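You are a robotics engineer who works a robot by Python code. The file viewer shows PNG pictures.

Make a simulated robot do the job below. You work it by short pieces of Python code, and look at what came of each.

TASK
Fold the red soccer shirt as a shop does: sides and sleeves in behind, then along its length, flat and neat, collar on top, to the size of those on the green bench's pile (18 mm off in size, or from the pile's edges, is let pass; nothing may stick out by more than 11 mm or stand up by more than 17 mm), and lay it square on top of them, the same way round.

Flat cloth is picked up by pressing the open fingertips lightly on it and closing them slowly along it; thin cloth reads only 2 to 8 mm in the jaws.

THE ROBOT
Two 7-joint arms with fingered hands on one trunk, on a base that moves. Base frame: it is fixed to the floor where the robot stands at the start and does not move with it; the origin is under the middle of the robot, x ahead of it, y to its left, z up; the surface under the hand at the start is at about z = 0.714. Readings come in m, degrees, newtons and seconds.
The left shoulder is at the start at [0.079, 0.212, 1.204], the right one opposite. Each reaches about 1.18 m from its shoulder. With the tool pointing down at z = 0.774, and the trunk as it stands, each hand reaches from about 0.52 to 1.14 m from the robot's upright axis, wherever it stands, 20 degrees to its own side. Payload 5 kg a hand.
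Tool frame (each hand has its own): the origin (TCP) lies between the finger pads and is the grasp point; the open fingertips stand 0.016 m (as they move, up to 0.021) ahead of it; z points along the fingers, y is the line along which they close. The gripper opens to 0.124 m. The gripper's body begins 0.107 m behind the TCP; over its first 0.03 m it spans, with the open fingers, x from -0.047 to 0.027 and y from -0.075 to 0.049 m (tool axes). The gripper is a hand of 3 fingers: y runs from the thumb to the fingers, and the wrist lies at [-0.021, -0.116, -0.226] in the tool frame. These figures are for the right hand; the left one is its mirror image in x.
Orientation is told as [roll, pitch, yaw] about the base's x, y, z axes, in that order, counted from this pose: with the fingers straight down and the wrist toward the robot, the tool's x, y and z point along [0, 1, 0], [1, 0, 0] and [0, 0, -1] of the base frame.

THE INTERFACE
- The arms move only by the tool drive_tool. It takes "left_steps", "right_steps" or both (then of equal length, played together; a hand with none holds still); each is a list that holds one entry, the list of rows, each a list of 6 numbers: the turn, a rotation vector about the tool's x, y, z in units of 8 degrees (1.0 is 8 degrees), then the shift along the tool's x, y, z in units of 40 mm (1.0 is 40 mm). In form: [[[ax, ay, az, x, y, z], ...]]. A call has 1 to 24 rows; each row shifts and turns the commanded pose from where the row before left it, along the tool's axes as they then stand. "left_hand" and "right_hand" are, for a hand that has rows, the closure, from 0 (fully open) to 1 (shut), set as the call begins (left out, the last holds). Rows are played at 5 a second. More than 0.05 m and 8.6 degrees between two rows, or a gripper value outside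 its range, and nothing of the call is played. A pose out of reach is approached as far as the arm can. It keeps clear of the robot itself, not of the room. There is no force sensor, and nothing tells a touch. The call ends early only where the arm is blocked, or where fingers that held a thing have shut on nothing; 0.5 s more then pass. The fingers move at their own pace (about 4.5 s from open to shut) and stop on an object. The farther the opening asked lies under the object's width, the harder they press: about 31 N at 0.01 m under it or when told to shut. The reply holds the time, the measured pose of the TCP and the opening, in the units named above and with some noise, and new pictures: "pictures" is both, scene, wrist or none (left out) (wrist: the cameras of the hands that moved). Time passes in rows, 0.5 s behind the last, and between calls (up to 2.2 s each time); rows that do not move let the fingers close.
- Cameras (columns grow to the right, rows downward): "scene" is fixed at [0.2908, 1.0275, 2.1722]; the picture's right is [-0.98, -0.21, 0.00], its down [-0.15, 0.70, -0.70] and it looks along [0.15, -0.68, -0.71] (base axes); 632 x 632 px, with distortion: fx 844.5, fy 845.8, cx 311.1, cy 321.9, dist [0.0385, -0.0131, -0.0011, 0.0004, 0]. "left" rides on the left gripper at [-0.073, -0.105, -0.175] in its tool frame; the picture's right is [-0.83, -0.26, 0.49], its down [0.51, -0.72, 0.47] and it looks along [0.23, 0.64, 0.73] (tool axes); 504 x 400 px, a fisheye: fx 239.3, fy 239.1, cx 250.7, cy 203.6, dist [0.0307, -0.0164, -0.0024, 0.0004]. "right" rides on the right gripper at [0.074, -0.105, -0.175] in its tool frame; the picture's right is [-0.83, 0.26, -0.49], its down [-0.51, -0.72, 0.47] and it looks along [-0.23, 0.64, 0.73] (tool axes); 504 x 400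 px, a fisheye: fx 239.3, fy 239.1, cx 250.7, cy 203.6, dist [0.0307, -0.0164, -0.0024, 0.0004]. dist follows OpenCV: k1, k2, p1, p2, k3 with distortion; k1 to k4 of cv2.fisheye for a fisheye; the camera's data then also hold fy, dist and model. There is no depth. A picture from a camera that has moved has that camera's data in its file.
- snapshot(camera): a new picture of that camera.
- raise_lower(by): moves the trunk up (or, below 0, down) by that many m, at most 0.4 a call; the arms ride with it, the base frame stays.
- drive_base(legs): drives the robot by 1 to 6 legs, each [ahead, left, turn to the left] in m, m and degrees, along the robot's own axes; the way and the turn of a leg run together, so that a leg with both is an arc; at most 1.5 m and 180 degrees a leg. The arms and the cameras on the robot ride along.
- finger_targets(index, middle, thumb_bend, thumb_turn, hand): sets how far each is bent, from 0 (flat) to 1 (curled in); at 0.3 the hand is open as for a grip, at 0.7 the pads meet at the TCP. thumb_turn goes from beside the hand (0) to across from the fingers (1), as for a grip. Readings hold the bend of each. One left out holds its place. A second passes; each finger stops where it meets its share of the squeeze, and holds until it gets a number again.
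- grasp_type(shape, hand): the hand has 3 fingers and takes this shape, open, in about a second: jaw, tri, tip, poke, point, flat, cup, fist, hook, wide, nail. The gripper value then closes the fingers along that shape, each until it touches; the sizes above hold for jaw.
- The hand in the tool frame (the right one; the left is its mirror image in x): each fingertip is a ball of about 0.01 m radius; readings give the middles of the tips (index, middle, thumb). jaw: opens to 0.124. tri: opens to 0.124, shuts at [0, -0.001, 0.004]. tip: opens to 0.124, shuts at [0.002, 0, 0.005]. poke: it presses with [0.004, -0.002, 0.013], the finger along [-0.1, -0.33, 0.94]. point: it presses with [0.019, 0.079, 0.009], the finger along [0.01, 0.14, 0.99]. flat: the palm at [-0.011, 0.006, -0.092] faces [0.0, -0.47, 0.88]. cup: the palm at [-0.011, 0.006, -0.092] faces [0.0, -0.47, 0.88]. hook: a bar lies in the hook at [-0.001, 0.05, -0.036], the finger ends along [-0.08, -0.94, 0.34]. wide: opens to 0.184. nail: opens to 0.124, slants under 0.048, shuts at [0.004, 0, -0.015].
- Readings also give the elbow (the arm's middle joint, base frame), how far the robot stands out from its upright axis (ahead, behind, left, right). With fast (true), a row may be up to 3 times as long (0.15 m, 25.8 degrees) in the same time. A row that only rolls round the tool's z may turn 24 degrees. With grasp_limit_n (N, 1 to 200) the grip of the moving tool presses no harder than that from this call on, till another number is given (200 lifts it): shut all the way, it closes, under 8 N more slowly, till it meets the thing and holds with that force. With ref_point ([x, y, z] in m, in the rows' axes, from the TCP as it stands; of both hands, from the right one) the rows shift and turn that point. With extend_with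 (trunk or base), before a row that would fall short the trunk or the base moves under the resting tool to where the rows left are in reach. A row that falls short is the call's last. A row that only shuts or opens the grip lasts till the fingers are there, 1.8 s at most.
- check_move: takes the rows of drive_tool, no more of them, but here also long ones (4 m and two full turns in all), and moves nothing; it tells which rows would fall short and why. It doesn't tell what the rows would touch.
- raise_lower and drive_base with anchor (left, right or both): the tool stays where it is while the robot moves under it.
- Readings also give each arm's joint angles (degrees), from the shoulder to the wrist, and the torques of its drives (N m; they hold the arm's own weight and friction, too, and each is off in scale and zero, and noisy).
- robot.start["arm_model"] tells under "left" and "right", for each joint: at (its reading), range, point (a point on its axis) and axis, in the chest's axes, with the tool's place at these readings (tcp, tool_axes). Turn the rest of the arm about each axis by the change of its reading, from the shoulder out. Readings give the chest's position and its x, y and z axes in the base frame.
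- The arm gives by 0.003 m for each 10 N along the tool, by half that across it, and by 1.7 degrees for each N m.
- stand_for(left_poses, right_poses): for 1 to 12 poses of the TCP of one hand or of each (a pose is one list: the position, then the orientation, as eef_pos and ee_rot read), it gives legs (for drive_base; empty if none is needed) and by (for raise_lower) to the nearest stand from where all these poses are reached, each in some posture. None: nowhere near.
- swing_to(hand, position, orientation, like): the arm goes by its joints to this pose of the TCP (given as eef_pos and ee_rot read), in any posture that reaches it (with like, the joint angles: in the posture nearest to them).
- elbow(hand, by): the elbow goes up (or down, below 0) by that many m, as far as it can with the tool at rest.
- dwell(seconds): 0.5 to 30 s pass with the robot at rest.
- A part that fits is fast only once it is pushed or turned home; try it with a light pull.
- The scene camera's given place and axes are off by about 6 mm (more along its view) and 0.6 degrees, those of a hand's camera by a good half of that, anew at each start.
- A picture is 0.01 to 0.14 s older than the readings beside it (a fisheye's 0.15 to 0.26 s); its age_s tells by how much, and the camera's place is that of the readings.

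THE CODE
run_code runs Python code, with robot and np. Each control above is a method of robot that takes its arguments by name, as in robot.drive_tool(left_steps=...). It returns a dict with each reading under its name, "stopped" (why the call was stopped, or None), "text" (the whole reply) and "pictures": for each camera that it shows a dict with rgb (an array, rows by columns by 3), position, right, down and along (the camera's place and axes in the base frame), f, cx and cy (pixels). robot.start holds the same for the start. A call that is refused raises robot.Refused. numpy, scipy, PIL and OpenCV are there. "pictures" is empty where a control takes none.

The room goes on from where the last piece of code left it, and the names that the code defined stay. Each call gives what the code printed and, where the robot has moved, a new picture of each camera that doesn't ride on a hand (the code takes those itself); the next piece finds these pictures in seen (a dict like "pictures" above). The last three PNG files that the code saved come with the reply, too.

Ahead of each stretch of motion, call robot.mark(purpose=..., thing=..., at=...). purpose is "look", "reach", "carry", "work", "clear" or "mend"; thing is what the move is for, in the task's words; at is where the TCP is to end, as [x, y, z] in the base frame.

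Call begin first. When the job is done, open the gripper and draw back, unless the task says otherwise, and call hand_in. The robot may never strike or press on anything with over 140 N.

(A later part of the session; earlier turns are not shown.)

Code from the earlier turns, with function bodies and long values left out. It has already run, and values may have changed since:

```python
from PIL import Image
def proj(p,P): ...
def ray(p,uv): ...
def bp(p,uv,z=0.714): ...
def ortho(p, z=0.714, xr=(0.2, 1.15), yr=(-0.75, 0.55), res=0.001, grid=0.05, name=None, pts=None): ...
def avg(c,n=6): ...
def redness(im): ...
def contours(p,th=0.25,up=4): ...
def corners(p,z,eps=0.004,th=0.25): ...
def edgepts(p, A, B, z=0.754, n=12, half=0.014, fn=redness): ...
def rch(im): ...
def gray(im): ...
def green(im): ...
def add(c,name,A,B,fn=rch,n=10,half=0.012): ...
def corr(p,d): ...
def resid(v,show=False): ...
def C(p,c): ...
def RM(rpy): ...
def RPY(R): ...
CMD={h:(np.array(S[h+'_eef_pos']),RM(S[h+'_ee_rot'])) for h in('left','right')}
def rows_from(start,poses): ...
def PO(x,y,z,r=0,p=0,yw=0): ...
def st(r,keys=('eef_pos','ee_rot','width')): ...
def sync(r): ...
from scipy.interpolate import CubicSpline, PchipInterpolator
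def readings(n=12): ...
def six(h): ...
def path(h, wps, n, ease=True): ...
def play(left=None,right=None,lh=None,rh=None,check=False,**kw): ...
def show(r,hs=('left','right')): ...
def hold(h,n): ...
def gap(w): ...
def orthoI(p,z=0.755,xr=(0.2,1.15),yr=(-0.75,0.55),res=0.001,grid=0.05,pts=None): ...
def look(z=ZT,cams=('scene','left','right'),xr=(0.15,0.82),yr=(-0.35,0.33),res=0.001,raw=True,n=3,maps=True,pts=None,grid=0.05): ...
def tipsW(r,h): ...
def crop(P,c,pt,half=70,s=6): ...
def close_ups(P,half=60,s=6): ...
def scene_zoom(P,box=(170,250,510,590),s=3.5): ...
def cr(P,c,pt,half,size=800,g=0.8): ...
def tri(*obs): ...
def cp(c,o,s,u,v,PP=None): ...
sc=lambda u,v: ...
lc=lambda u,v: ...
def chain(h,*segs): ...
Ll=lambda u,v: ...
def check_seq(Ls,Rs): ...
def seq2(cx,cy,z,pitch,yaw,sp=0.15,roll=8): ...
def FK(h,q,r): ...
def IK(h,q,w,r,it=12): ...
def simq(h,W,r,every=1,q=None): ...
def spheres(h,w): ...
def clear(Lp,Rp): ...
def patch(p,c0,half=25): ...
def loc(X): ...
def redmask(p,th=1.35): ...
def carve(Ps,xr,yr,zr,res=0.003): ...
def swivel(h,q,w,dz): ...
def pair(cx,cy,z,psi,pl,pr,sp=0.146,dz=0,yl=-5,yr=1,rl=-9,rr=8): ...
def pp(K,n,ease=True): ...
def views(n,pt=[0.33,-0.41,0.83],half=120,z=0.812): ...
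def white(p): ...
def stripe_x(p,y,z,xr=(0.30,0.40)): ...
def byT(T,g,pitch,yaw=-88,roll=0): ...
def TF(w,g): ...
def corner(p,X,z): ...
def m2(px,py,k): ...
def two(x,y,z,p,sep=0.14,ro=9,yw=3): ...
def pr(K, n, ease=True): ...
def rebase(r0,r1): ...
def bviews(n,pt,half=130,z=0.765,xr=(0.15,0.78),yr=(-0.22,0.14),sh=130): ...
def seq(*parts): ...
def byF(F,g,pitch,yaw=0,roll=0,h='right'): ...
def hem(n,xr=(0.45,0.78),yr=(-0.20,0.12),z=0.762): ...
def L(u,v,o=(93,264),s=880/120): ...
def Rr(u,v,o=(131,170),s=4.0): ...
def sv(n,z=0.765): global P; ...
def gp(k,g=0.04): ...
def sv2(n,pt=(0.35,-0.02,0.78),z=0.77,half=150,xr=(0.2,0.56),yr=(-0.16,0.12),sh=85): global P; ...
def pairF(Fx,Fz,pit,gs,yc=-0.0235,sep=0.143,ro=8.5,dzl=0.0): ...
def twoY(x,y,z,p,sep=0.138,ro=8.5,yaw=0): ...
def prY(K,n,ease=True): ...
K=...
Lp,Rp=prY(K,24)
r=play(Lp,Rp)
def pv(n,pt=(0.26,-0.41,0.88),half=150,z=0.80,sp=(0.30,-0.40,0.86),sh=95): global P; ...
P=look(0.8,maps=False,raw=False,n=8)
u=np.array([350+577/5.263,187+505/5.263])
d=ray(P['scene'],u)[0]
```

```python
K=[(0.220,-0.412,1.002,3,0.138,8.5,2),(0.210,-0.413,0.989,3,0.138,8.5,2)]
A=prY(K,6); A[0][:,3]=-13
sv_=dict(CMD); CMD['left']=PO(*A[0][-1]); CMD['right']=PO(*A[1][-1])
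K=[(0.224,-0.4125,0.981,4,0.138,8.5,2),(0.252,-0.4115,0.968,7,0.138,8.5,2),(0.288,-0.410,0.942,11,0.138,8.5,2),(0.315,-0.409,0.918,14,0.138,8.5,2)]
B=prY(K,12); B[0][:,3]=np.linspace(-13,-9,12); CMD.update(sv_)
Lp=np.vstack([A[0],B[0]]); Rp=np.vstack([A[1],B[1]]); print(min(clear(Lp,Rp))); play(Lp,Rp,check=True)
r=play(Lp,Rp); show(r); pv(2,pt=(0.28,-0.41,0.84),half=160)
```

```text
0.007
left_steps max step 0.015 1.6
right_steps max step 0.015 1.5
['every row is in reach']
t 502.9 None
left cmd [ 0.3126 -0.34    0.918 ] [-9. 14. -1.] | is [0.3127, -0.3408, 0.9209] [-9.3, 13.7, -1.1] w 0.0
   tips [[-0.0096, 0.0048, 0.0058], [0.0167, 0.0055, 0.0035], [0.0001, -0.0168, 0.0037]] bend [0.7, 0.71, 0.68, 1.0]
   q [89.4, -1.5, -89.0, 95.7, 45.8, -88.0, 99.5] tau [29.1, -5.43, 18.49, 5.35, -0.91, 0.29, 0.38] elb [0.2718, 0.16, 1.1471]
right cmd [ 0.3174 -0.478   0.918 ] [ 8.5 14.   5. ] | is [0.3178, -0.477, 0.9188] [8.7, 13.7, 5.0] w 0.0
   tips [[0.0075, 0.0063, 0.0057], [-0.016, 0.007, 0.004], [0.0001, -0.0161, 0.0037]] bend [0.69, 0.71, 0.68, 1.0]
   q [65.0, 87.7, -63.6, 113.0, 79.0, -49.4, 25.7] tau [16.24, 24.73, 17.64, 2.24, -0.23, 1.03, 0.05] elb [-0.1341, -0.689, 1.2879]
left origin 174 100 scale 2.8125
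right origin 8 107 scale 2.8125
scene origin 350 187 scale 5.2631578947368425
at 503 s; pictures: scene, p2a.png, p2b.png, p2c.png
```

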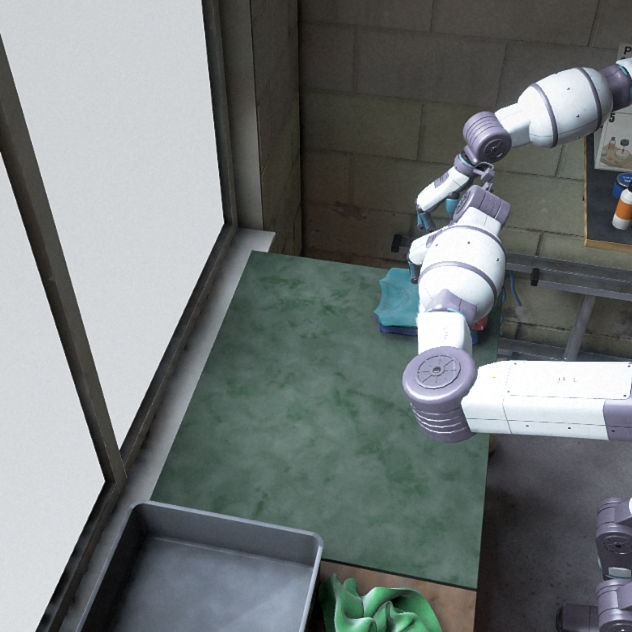

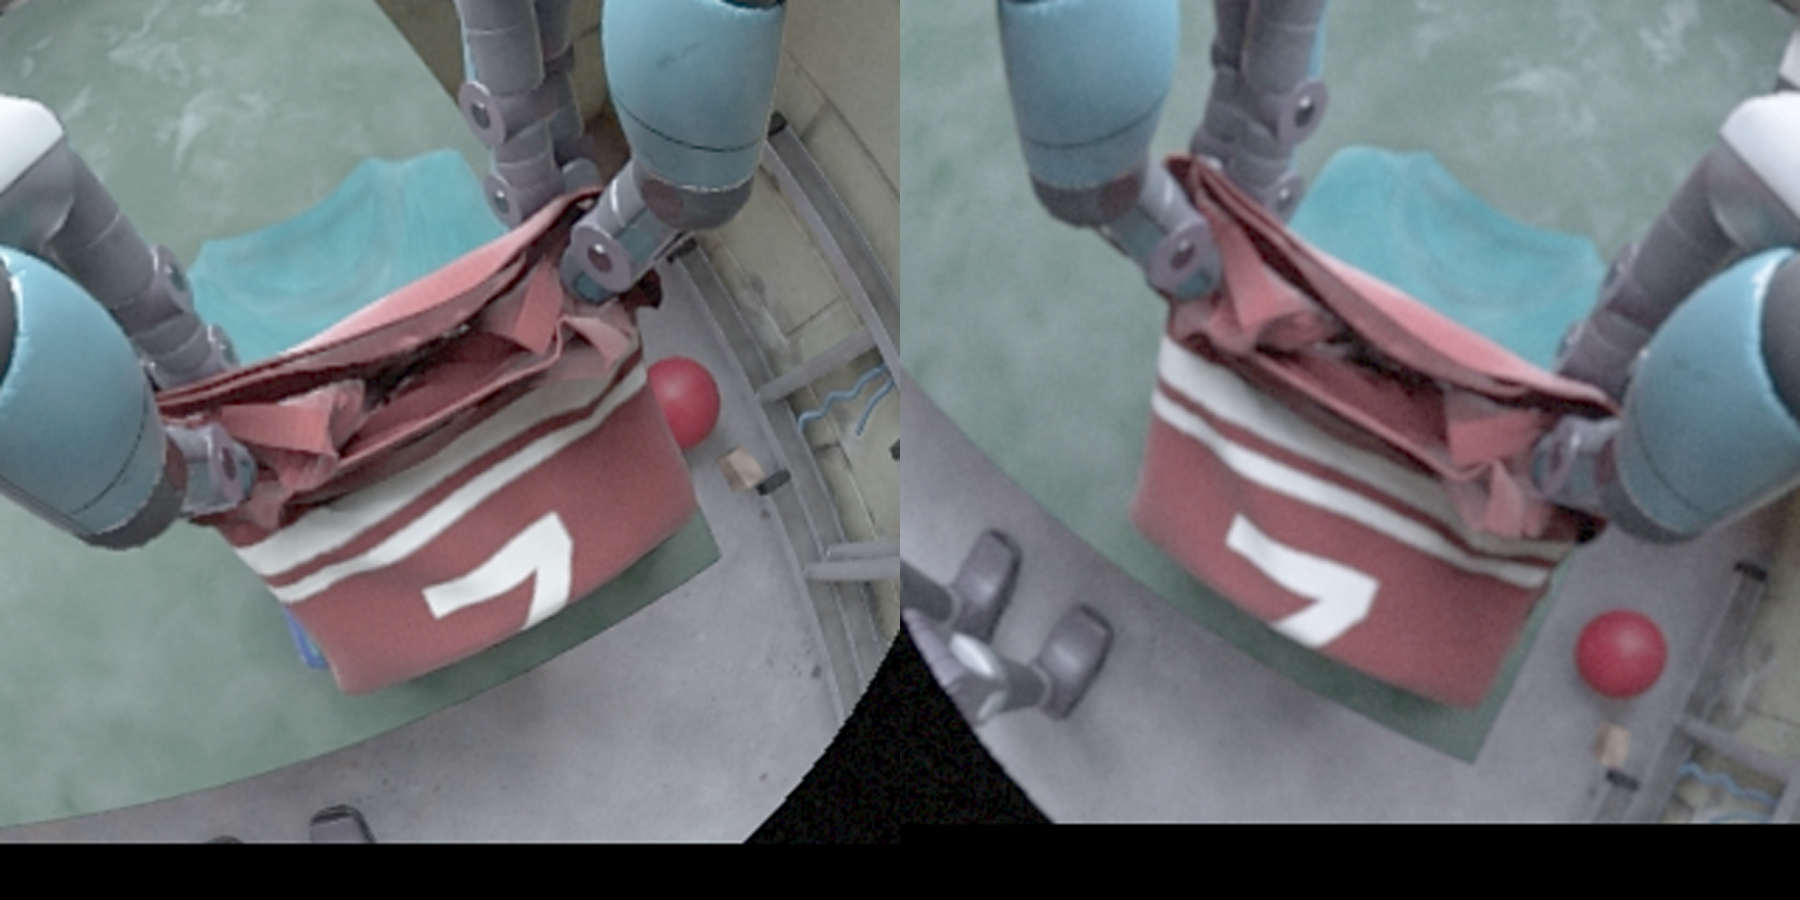

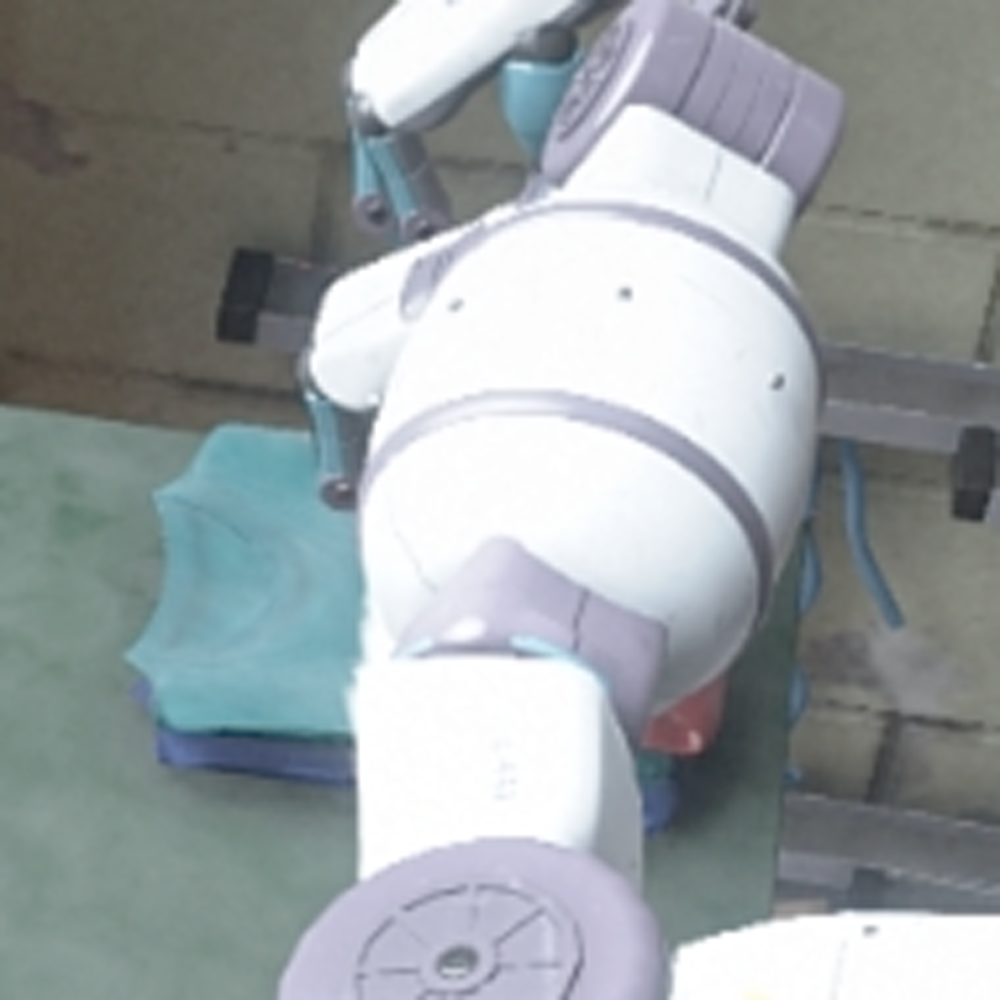

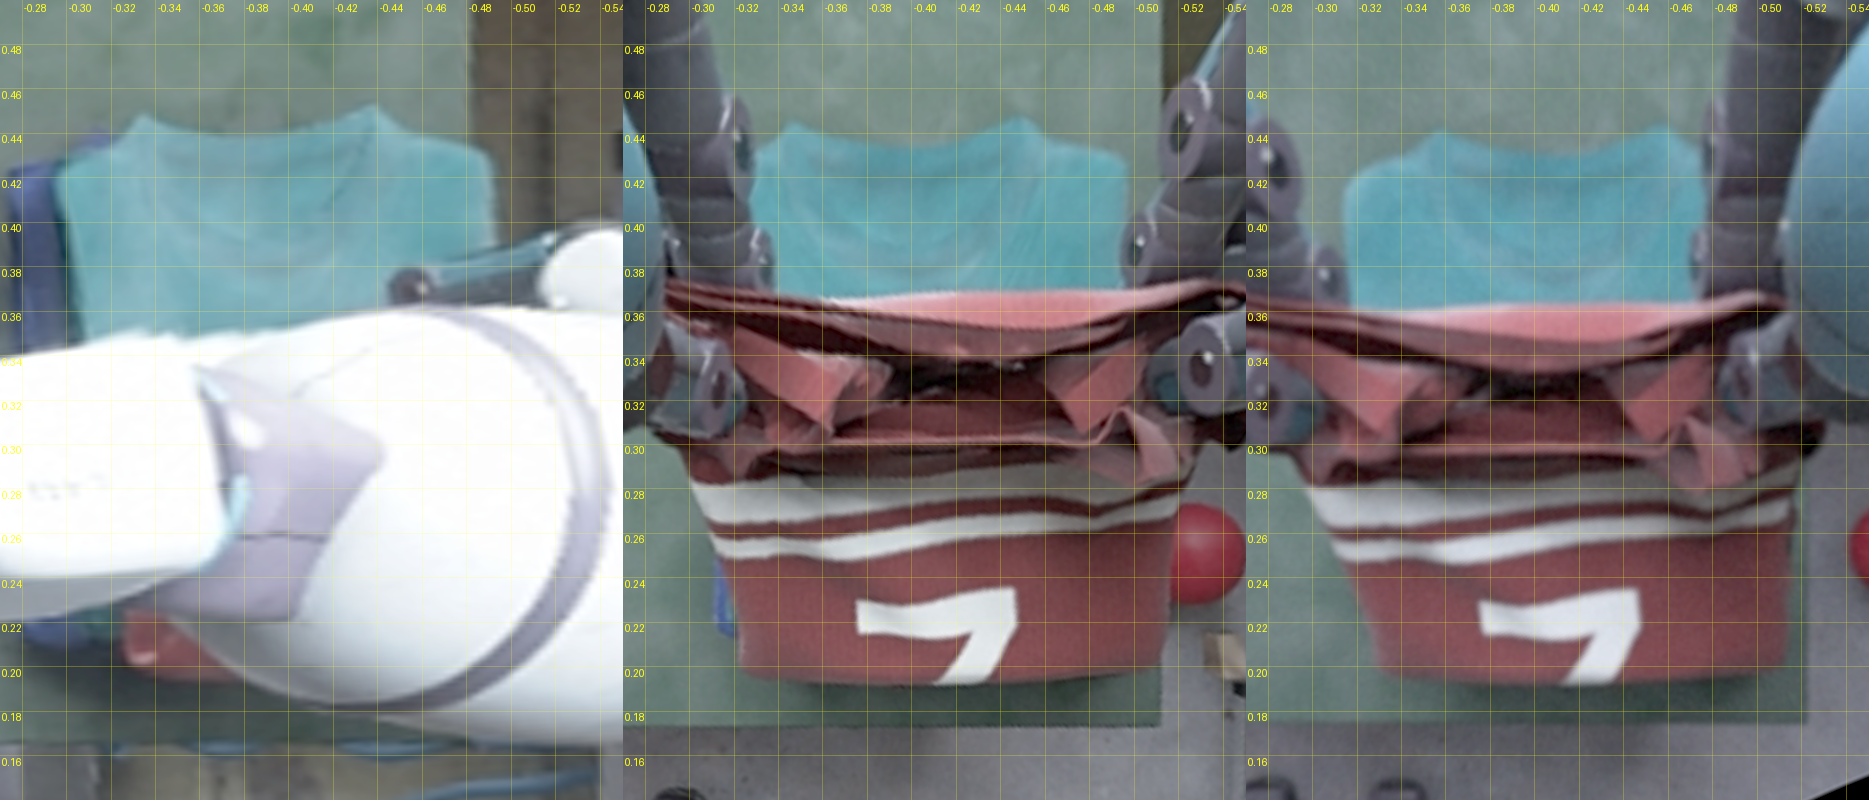

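```python
K=[(0.350,-0.407,0.890,20,0.138,9,2),(0.372,-0.4055,0.868,26,0.138,9.5,2),(0.383,-0.405,0.854,31,0.138,10,2)]
Lp,Rp=prY(K,9); print(clear(Lp,Rp)); play(Lp,Rp,check=True)
r=play(Lp,Rp); show(r); pv(3,pt=(0.31,-0.41,0.82),half=160,z=0.81)
```

```text
[np.float64(0.007), np.float64(0.007), np.float64(0.007), np.float64(0.006), np.float64(0.007), np.float64(0.007), np.float64(0.008), np.float64(0.008), np.float64(0.009)]
left_steps max step 0.016 3.0
right_steps max step 0.016 3.0
['every row is in reach']
t 507.5 None
left cmd [ 0.3806 -0.336   0.854 ] [-10.  31.  -1.] | is [0.3806, -0.3376, 0.8572] [-9.9, 30.8, -1.2] w 0.0
   tips [[-0.0096, 0.0048, 0.0058], [0.0167, 0.0055, 0.0035], [0.0001, -0.0168, 0.0037]] bend [0.7, 0.71, 0.68, 1.0]
   q [85.6, -3.5, -84.1, 73.9, 60.4, -80.7, 81.2] tau [32.87, -7.39, 17.17, 5.53, -0.32, 0.58, 0.32] elb [0.259, 0.1441, 1.1191]
right cmd [ 0.3854 -0.474   0.854 ] [10. 31.  5.] | is [0.3849, -0.4735, 0.8551] [10.0, 31.0, 5.1] w 0.0
   tips [[0.0075, 0.0063, 0.0057], [-0.0163, 0.0063, 0.0041], [0.0002, -0.0149, 0.0041]] bend [0.69, 0.71, 0.69, 1.0]
   q [71.8, 69.1, -65.9, 91.2, 83.1, -70.3, 19.0] tau [27.08, 20.38, 17.87, 3.73, 0.01, 0.6, 0.03] elb [-0.0129, -0.648, 1.198]
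left origin 187 116 scale 2.8125
right origin -1 126 scale 2.8125
scene origin 350 187 scale 5.2631578947368425
at 508 s; pictures: scene, p3a.png, p3b.png, p3c.png
```

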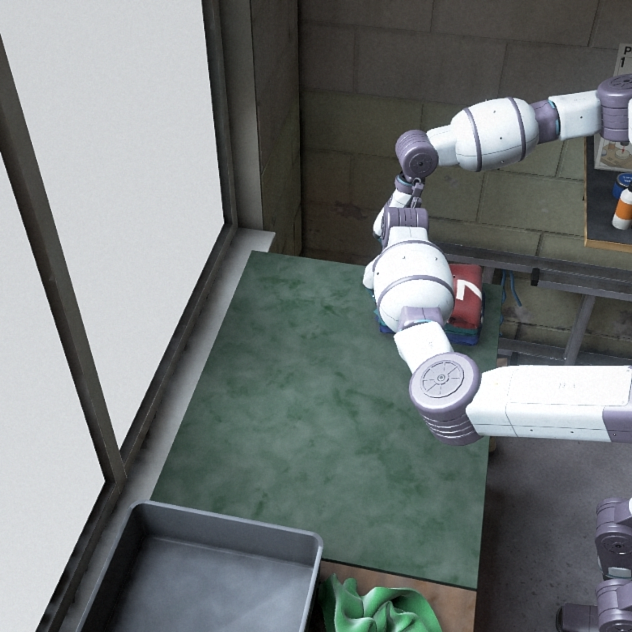

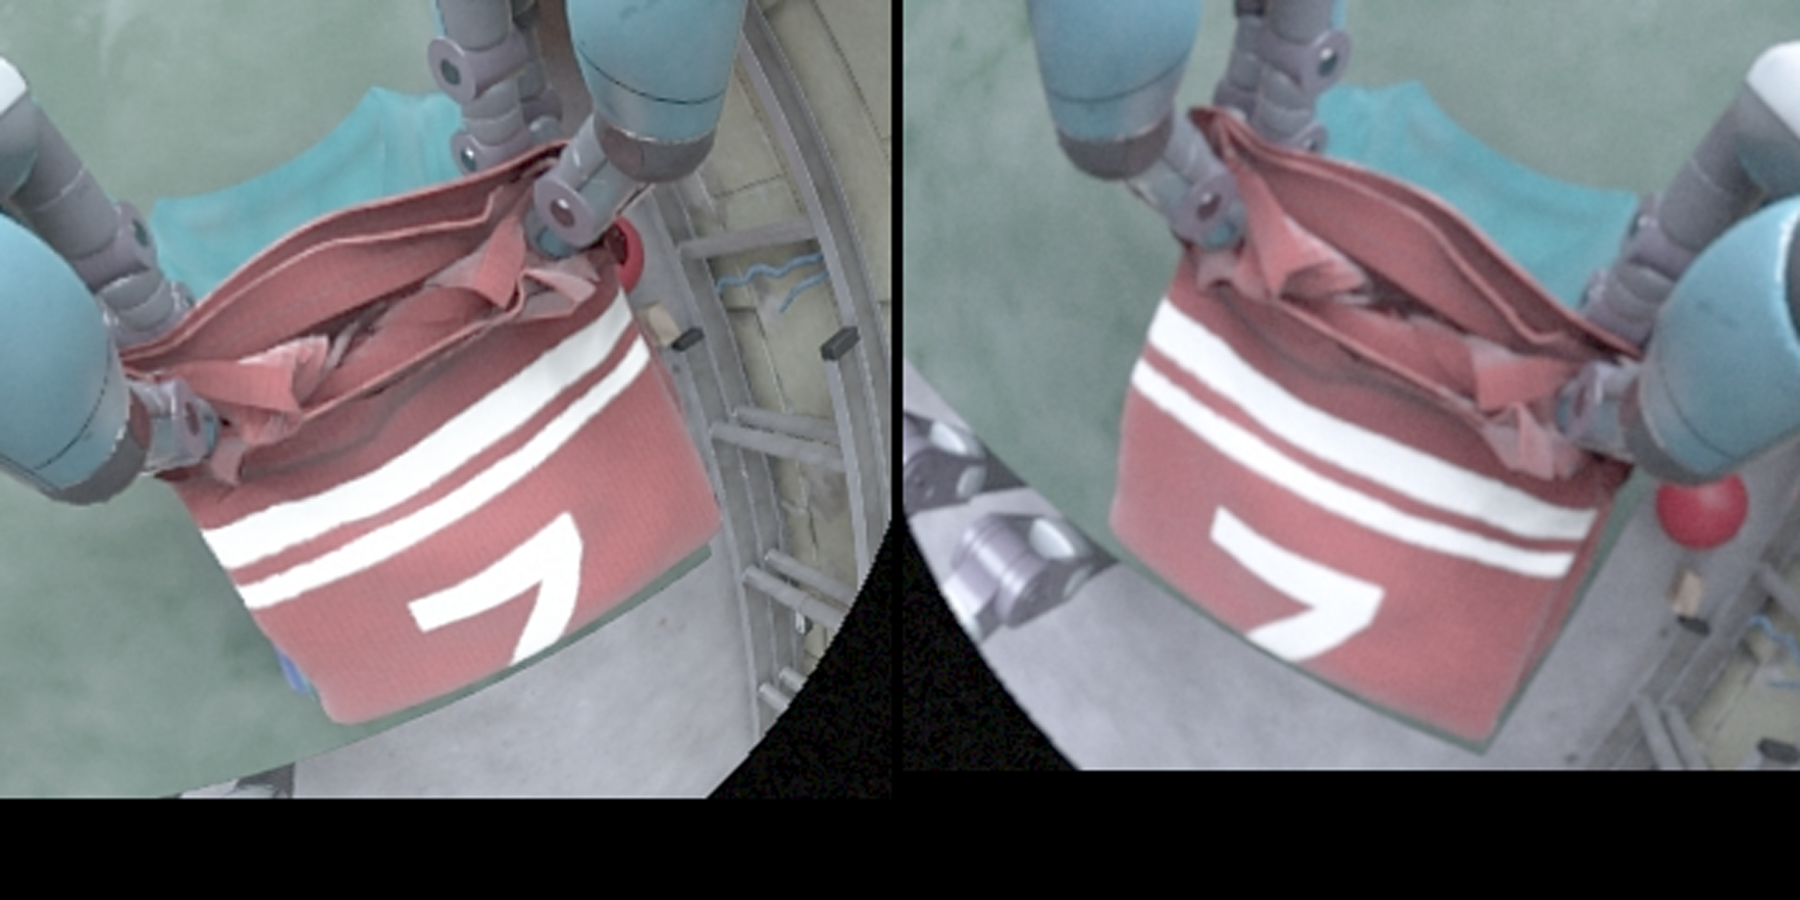

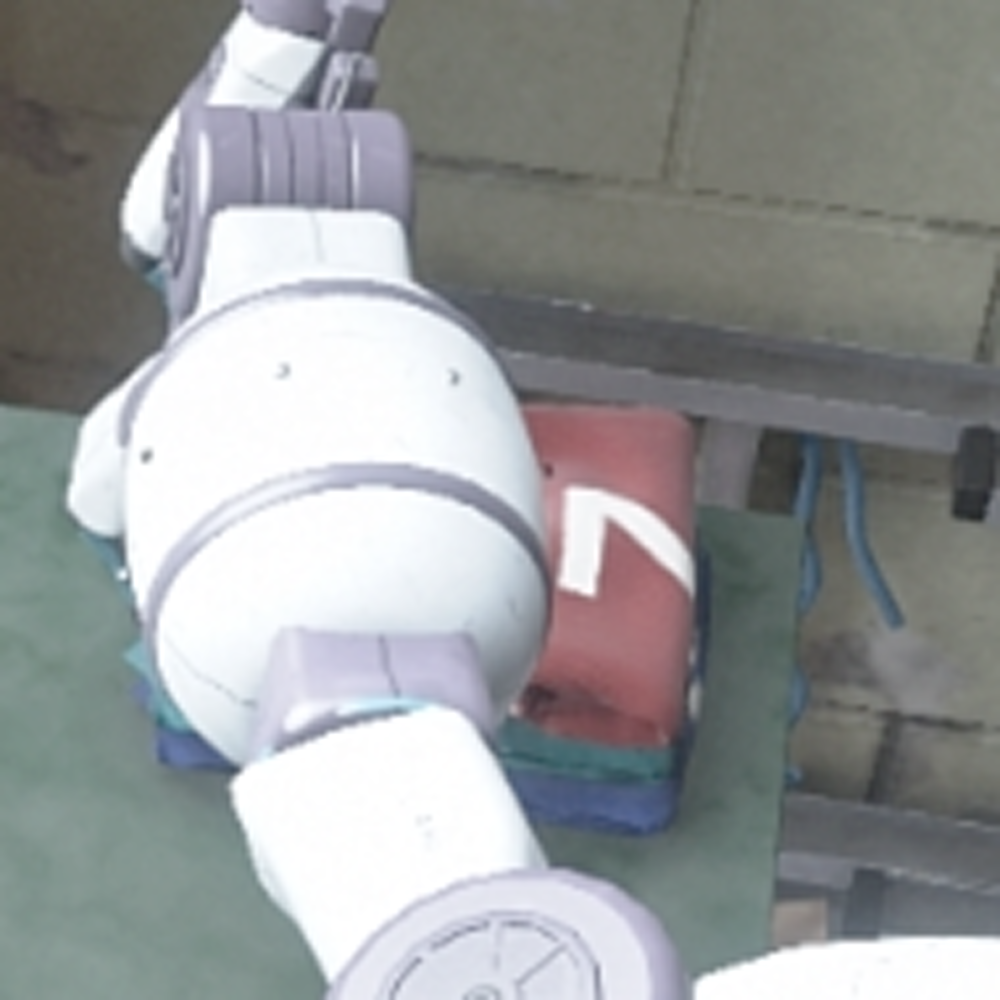

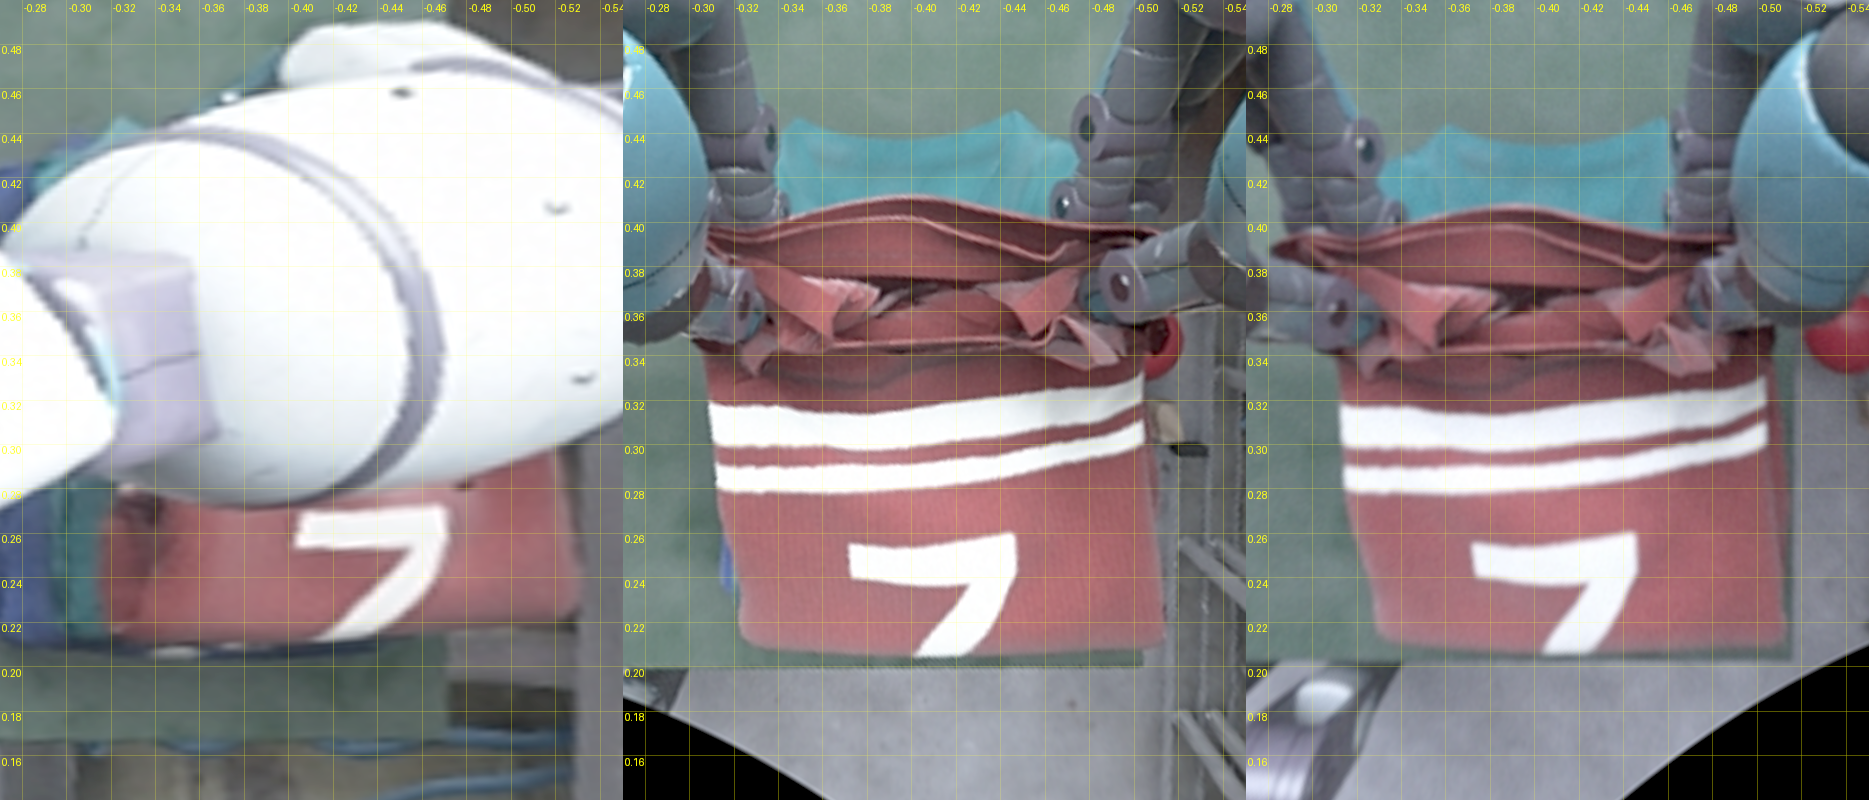

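```python
def pairT(Tx,Tz,pit,gs,yc=-0.405,sep=0.138,ro=10,yaw=2,dzl=0.0):
    L=[];R=[]
    for x,z,p,g in zip(Tx,Tz,pit,gs):
        a=np.radians(p); dy=-(g/2+0.0105)
        X=x-(dy*np.cos(a)-0.0035*np.sin(a)); Z=z-(-dy*np.sin(a)-0.0035*np.cos(a))
        l,rr=twoY(X,yc,Z,p,sep,ro,yaw); l[2]+=dzl; L.append(l); R.append(rr)
    return np.array(L),np.array(R)
A=prY([(0.386,-0.405,0.846,33,0.138,10,2),(0.387,-0.405,0.836,33,0.138,10,2)],4)
sv_=dict(CMD); CMD['left']=PO(*A[0][-1]); CMD['right']=PO(*A[1][-1])
ks=np.arange(1,21); G=0.08; gs=[gp(k,G) for k in ks]
Tx=np.interp(ks,[0,4,10,20],[0.3763,0.3763,0.369,0.348]); Tz=np.interp(ks,[0,4,10,20],[0.8388,0.8388,0.846,0.858]); pit=np.interp(ks,[0,4,10,20],[33,33,27,17])
B=pairT(Tx,Tz,pit,gs)
for i in (0,4,7,9,13,16,19): print(ks[i],B[1][i].round(4),TF(B[1][i],gs[i]))
print(min(clear(*B))); CMD.update(sv_); check_seq(list(A[0])+list(B[0]),list(A[1])+list(B[1]))
```

```text
1 [ 0.3894 -0.474   0.836  10.     33.      5.    ] (array([ 0.3784, -0.4742,  0.8384]), array([ 0.3949, -0.4696,  0.827 ]))
5 [ 0.3894 -0.474   0.8367 10.     32.      5.    ] (array([ 0.3772, -0.4743,  0.8396]), array([ 0.3962, -0.4695,  0.827 ]))
8 [ 0.393 -0.474  0.837 10.    29.     5.   ] (array([ 0.3736, -0.475 ,  0.8432]), array([ 0.4073, -0.4689,  0.8238]))
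10 [ 0.3956 -0.474   0.8376 10.     27.      5.    ] (array([ 0.3712, -0.4754,  0.8456]), array([ 0.4151, -0.4684,  0.8225]))
14 [ 0.3977 -0.474   0.8399 10.     23.      5.    ] (array([ 0.3629, -0.4763,  0.8504]), array([ 0.4281, -0.4675,  0.822 ]))
17 [ 0.3995 -0.474   0.8426 10.     20.      5.    ] (array([ 0.3567, -0.477 ,  0.854 ]), array([ 0.4384, -0.4667,  0.8235]))
20 [ 0.3997 -0.474   0.8466 10.     17.      5.    ] (array([ 0.3504, -0.4776,  0.8576]), array([ 0.4456, -0.4661,  0.8278]))
0.008
['every row is in reach']
at 510 s; pictures: scene
```

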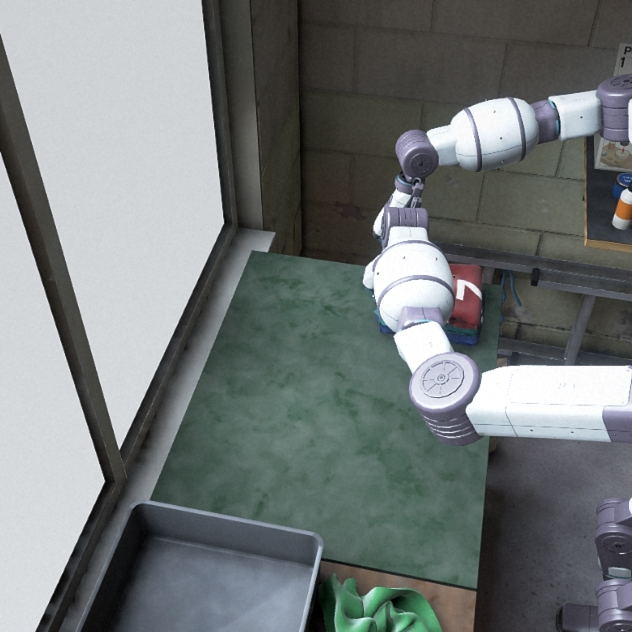

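```python
r=play(*A)
robot.mark(purpose='clear',thing='folded red soccer shirt',at=[0.397,-0.405,0.847])
r=play(B[0],B[1],lh=gap(G),rh=gap(G)); show(r); pv(4,pt=(0.34,-0.41,0.82),half=160,z=0.815)
for h in('left','right'): print(tipsW(r,h).round(4).tolist(), P[h]['position'])
```

```text
t 517.7 None
left cmd [ 0.3949 -0.336   0.8466] [-10.  17.  -1.] | is [0.3945, -0.3369, 0.8495] [-10.1, 16.9, -1.2] w 0.0797
   tips [[-0.0082, 0.0486, 0.0051], [0.016, 0.0505, 0.0053], [0.0001, -0.0509, 0.003]] bend [0.44, 0.44, 0.45, 0.99]
   q [89.1, -1.9, -92.6, 80.5, 50.2, -74.7, 91.0] tau [31.3, -7.15, 19.72, 4.92, -0.73, 0.5, 0.27] elb [0.27, 0.157, 1.1429]
right cmd [ 0.3997 -0.474   0.8466] [10. 17.  5.] | is [0.3993, -0.4736, 0.8479] [10.1, 17.0, 5.0] w 0.08
   tips [[0.0082, 0.0502, 0.005], [-0.0163, 0.0501, 0.005], [0.0002, -0.0509, 0.0043]] bend [0.44, 0.44, 0.44, 0.99]
   q [66.3, 73.6, -64.1, 96.6, 79.1, -53.7, 20.2] tau [24.3, 23.32, 18.39, 2.63, 0.15, 1.04, 0.07] elb [-0.0502, -0.663, 1.209]
left origin 189 111 scale 2.8125
right origin 0 122 scale 2.8125
scene origin 350 187 scale 5.2631578947368425
[[0.4398, -0.3468, 0.8319], [0.4408, -0.323, 0.8271], [0.3449, -0.3363, 0.8615]] [ 0.3466 -0.3744  1.057 ]
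[[0.4453, -0.4606, 0.8299], [0.4461, -0.4847, 0.8258], [0.3495, -0.477, 0.8588]] [ 0.3517 -0.438   1.0536]
at 518 s; pictures: scene, p4a.png, p4b.png, p4c.png
```

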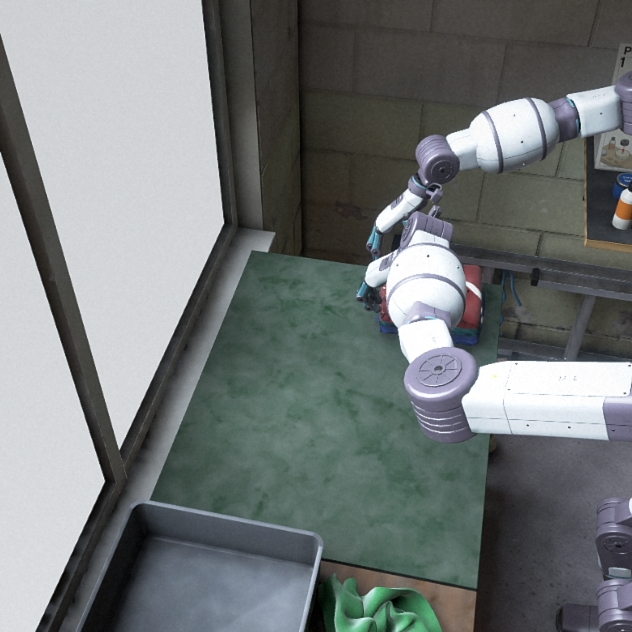

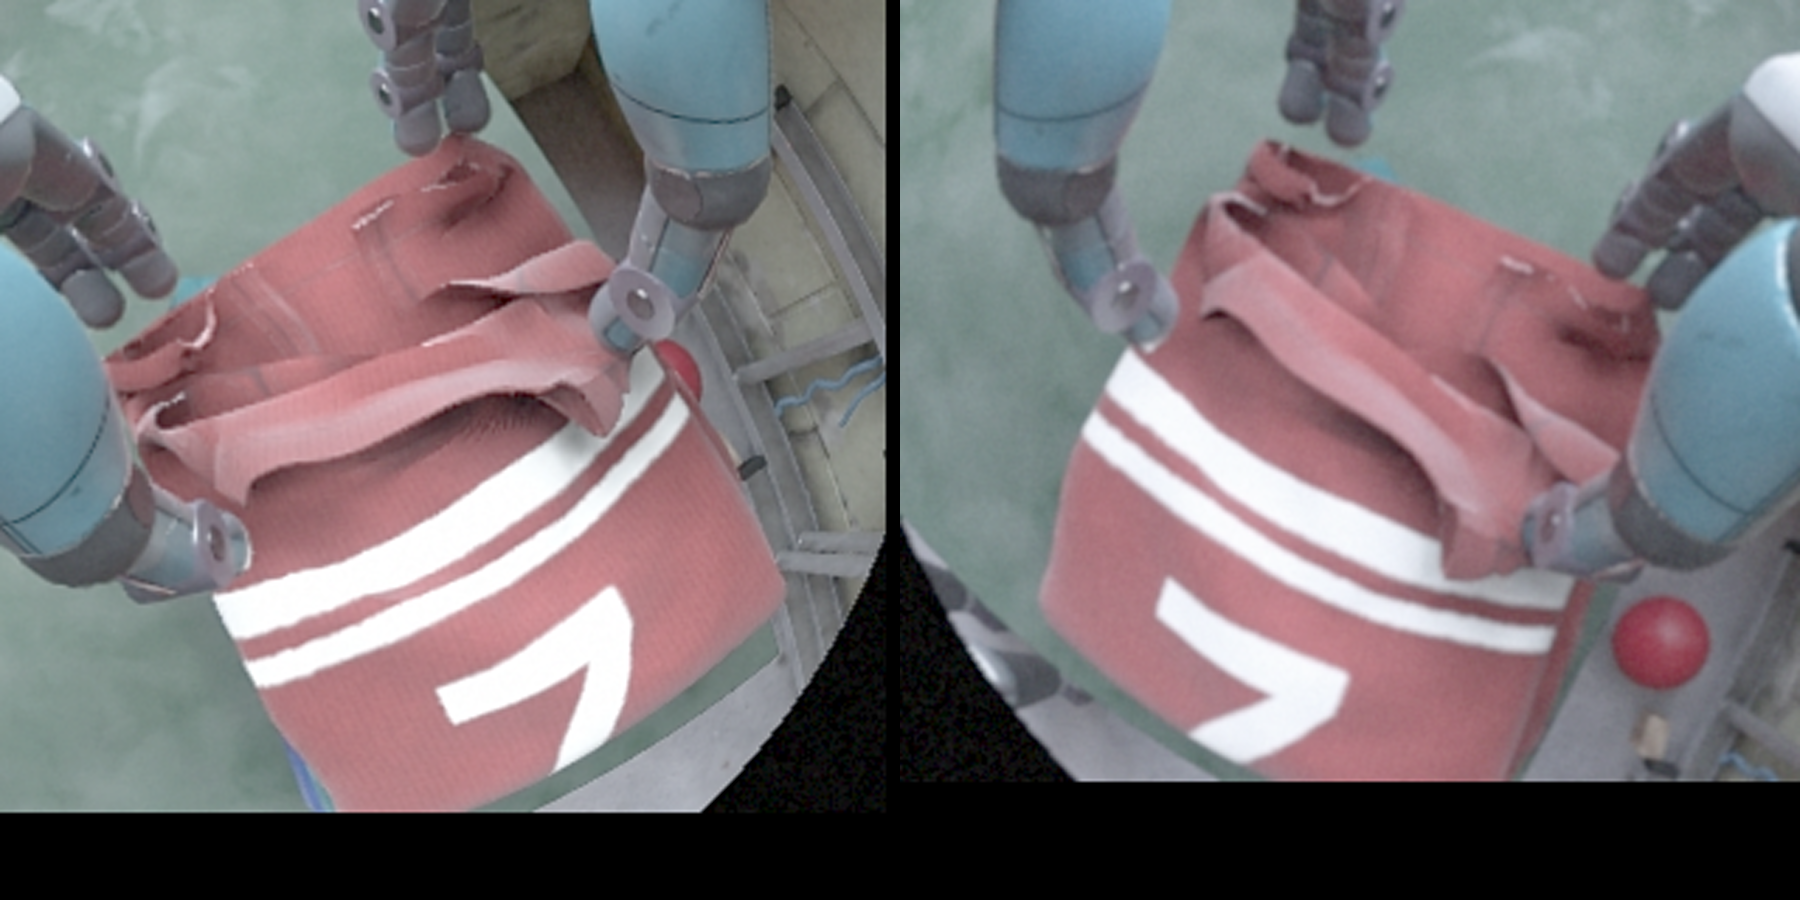

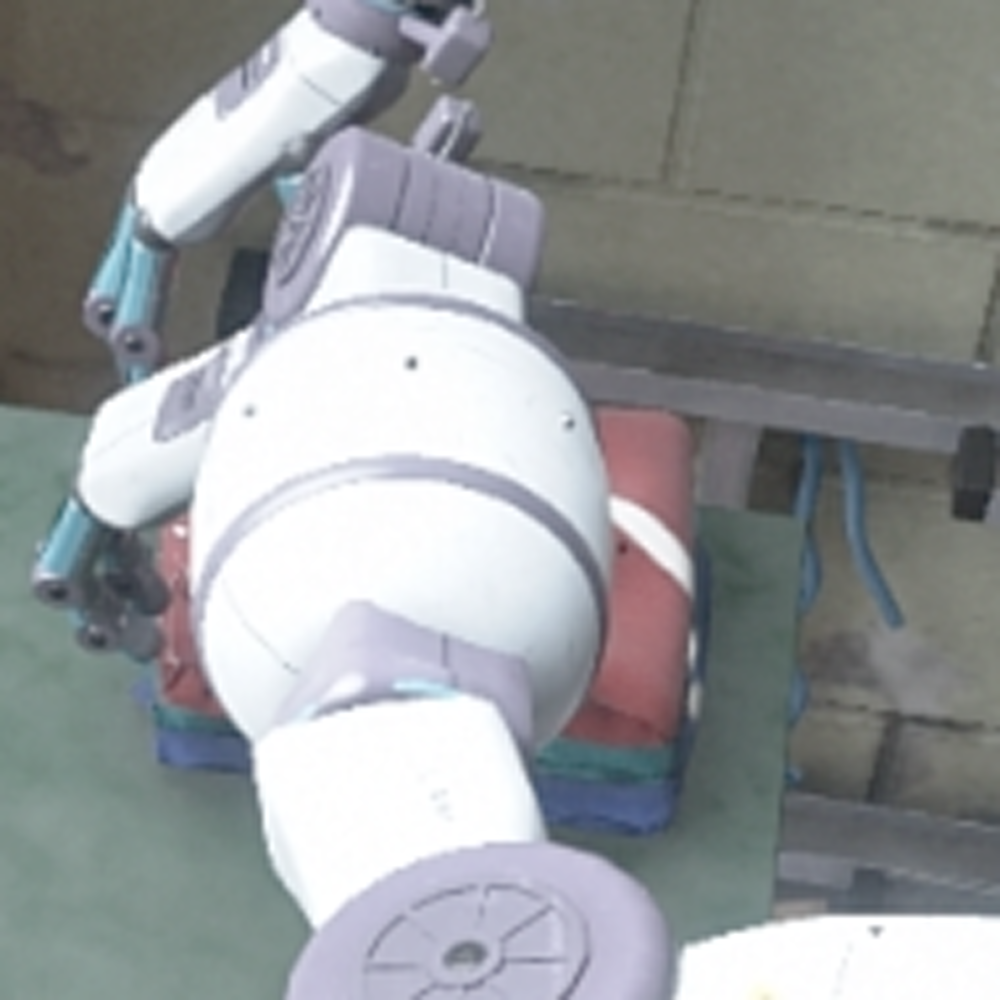

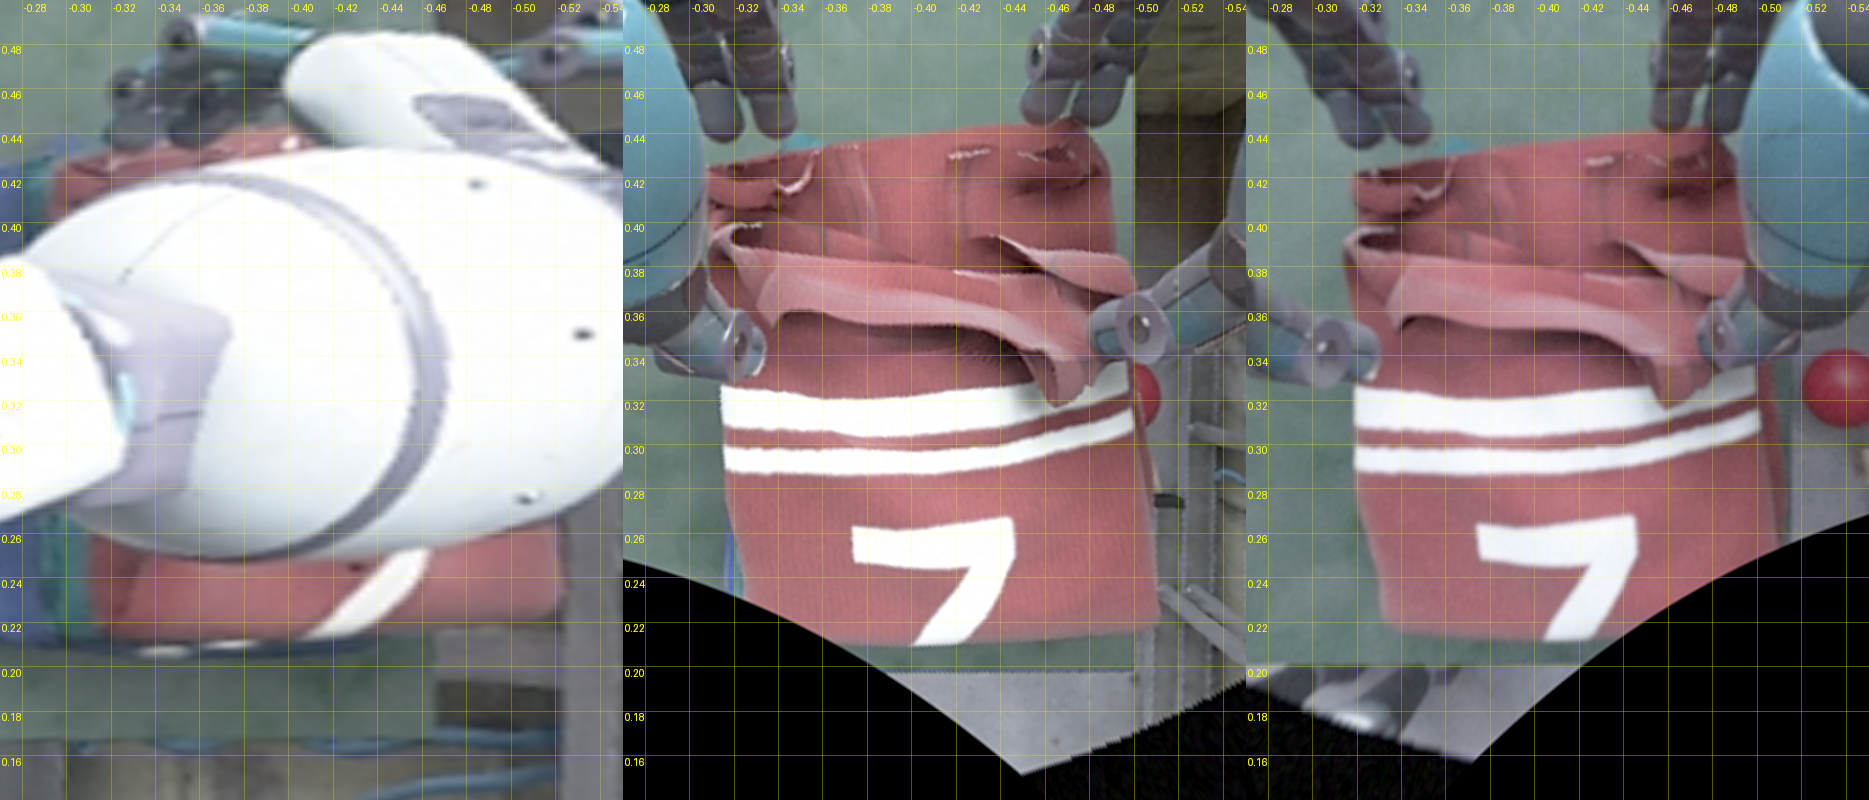

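```python
G=0.08
def thumbPath(keys,ts,yaw,roll):
    keys=np.array(keys,float); f=PchipInterpolator(keys[:,0],keys[:,1:]); return np.array([byT(v[:3],G,v[3],yaw,v[4]) for v in f(ts)])
ts=np.arange(1,25)
TL=TF(six('left'),G)[0]; TR=TF(six('right'),G)[0]; print(TL,TR)
kl=[(0,*TL,17,-10),(3,0.338,-0.339,0.866,3,-11),(6,0.326,-0.343,0.860,-8,-12),(9,0.326,-0.343,0.841,-12,-12),(13,0.362,-0.342,0.838,-12,-12),(17,0.405,-0.340,0.831,-12,-12),(21,0.447,-0.338,0.826,-12,-12),(24,0.462,-0.337,0.848,-10,-12)]
kr=[(0,*TR,17,10),(3,0.333,-0.474,0.874,3,11),(6,0.302,-0.468,0.871,-8,12),(9,0.300,-0.467,0.849,-12,12),(13,0.348,-0.467,0.844,-12,12),(17,0.402,-0.466,0.834,-12,12),(21,0.452,-0.465,0.829,-12,12),(24,0.467,-0.465,0.850,-10,12)]
Lp=thumbPath(kl,ts,-1,0); Rp=thumbPath(kr,ts,5,0)
for i in (1,3,5,8,12,16,20,23): print(i+1,TF(Lp[i],G),TF(Rp[i],G))
print(clear(Lp,Rp)); play(Lp,Rp,check=True); simq('right',Rp,r,8); simq('left',Lp,r,8)
```

```text
[ 0.3455 -0.3359  0.8576] [ 0.3504 -0.4776  0.8576]
2 (array([ 0.3409, -0.3379,  0.865 ]), array([ 0.4402, -0.3368,  0.8507])) (array([ 0.34  , -0.4754,  0.8717]), array([ 0.4388, -0.4636,  0.8585]))
4 (array([ 0.3335, -0.3406,  0.8651]), array([ 0.4339, -0.3396,  0.8657])) (array([ 0.3219, -0.4719,  0.8736]), array([ 0.4216, -0.46  ,  0.8754]))
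6 (array([ 0.326, -0.343,  0.86 ]), array([ 0.4256, -0.342 ,  0.8724])) (array([ 0.302, -0.468,  0.871]), array([ 0.4007, -0.4562,  0.8846]))
9 (array([ 0.326, -0.343,  0.841]), array([ 0.4245, -0.342 ,  0.8603])) (array([ 0.3  , -0.467,  0.849]), array([ 0.3975, -0.4553,  0.8695]))
13 (array([ 0.362, -0.342,  0.838]), array([ 0.4605, -0.341 ,  0.8573])) (array([ 0.348, -0.467,  0.844]), array([ 0.4455, -0.4553,  0.8645]))
17 (array([ 0.405, -0.34 ,  0.831]), array([ 0.5035, -0.339 ,  0.8503])) (array([ 0.402, -0.466,  0.834]), array([ 0.4995, -0.4543,  0.8545]))
21 (array([ 0.447, -0.338,  0.826]), array([ 0.5455, -0.337 ,  0.8453])) (array([ 0.452, -0.465,  0.829]), array([ 0.5495, -0.4533,  0.8495]))
24 (array([ 0.462, -0.337,  0.848]), array([ 0.5611, -0.336 ,  0.8638])) (array([ 0.467, -0.465,  0.85 ]), array([ 0.5652, -0.4533,  0.8671]))
[np.float64(0.016), np.float64(0.018), np.float64(0.02), np.float64(0.021), np.float64(0.024), np.float64(0.025), np.float64(0.026), np.float64(0.026), np.float64(0.026), np.float64(0.025), np.float64(0.024), np.float64(0.023), np.float64(0.023), np.float64(0.022), np.float64(0.022), np.float64(0.022), np.float64(0.022), np.float64(0.022), np.float64(0.022), np.float64(0.022), np.float64(0.023), np.float64(0.023), np.float64(0.023), np.float64(0.023)]
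left_steps max step 0.012 5.0
right_steps max step 0.016 5.0
['every row is in reach']
right [ 0.396 -0.473  0.859 10.333 11.987  5.   ] q [ 65.  77. -64. 100.  78. -48.  22.] e 0.0 elb [-0.07 -0.67  1.22] wr [ 0.33 -0.54  1.1 ]
right [  0.348  -0.464   0.863  12.    -12.      5.   ] q [ 53.  89. -68. 113.  32. -12.  63.] e 0.0 elb [-0.15 -0.69  1.29] wr [ 0.2  -0.54  1.05]
right [  0.45   -0.463   0.848  12.    -12.      5.   ] q [ 64.  78. -71. 100.  58. -17.  36.] e 0.0 elb [-0.08 -0.67  1.22] wr [ 0.3  -0.54  1.04]
right [  0.516  -0.462   0.863  12.    -10.      5.   ] q [ 71.  71. -73.  92.  72. -23.  23.] e 0.0 elb [-0.03 -0.66  1.21] wr [ 0.37 -0.54  1.06]
left [  0.394  -0.337   0.855 -10.333  11.987  -1.   ] q [ 90.  -1. -94.  84.  45. -75.  95.] e 0.0 elb [0.27 0.16 1.15] wr [ 0.33 -0.27  1.09]
left [  0.375  -0.343   0.855 -12.    -12.     -1.   ] q [  89.   -2. -104.   94.   17.  -81.  112.] e 0.0 elb [0.27 0.16 1.14] wr [ 0.22 -0.27  1.04]
left [  0.454  -0.34    0.845 -12.    -12.     -1.   ] q [  90.   -2. -103.   84.   19.  -72.  108.] e 0.0 elb [0.27 0.16 1.15] wr [ 0.3  -0.27  1.03]
left [  0.511  -0.337   0.861 -12.    -10.     -1.   ] q [  92.   -2. -101.   77.   25.  -66.  102.] e 0.0 elb [0.28 0.15 1.16] wr [ 0.36 -0.27  1.05]
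at 518 s; pictures: scene
```

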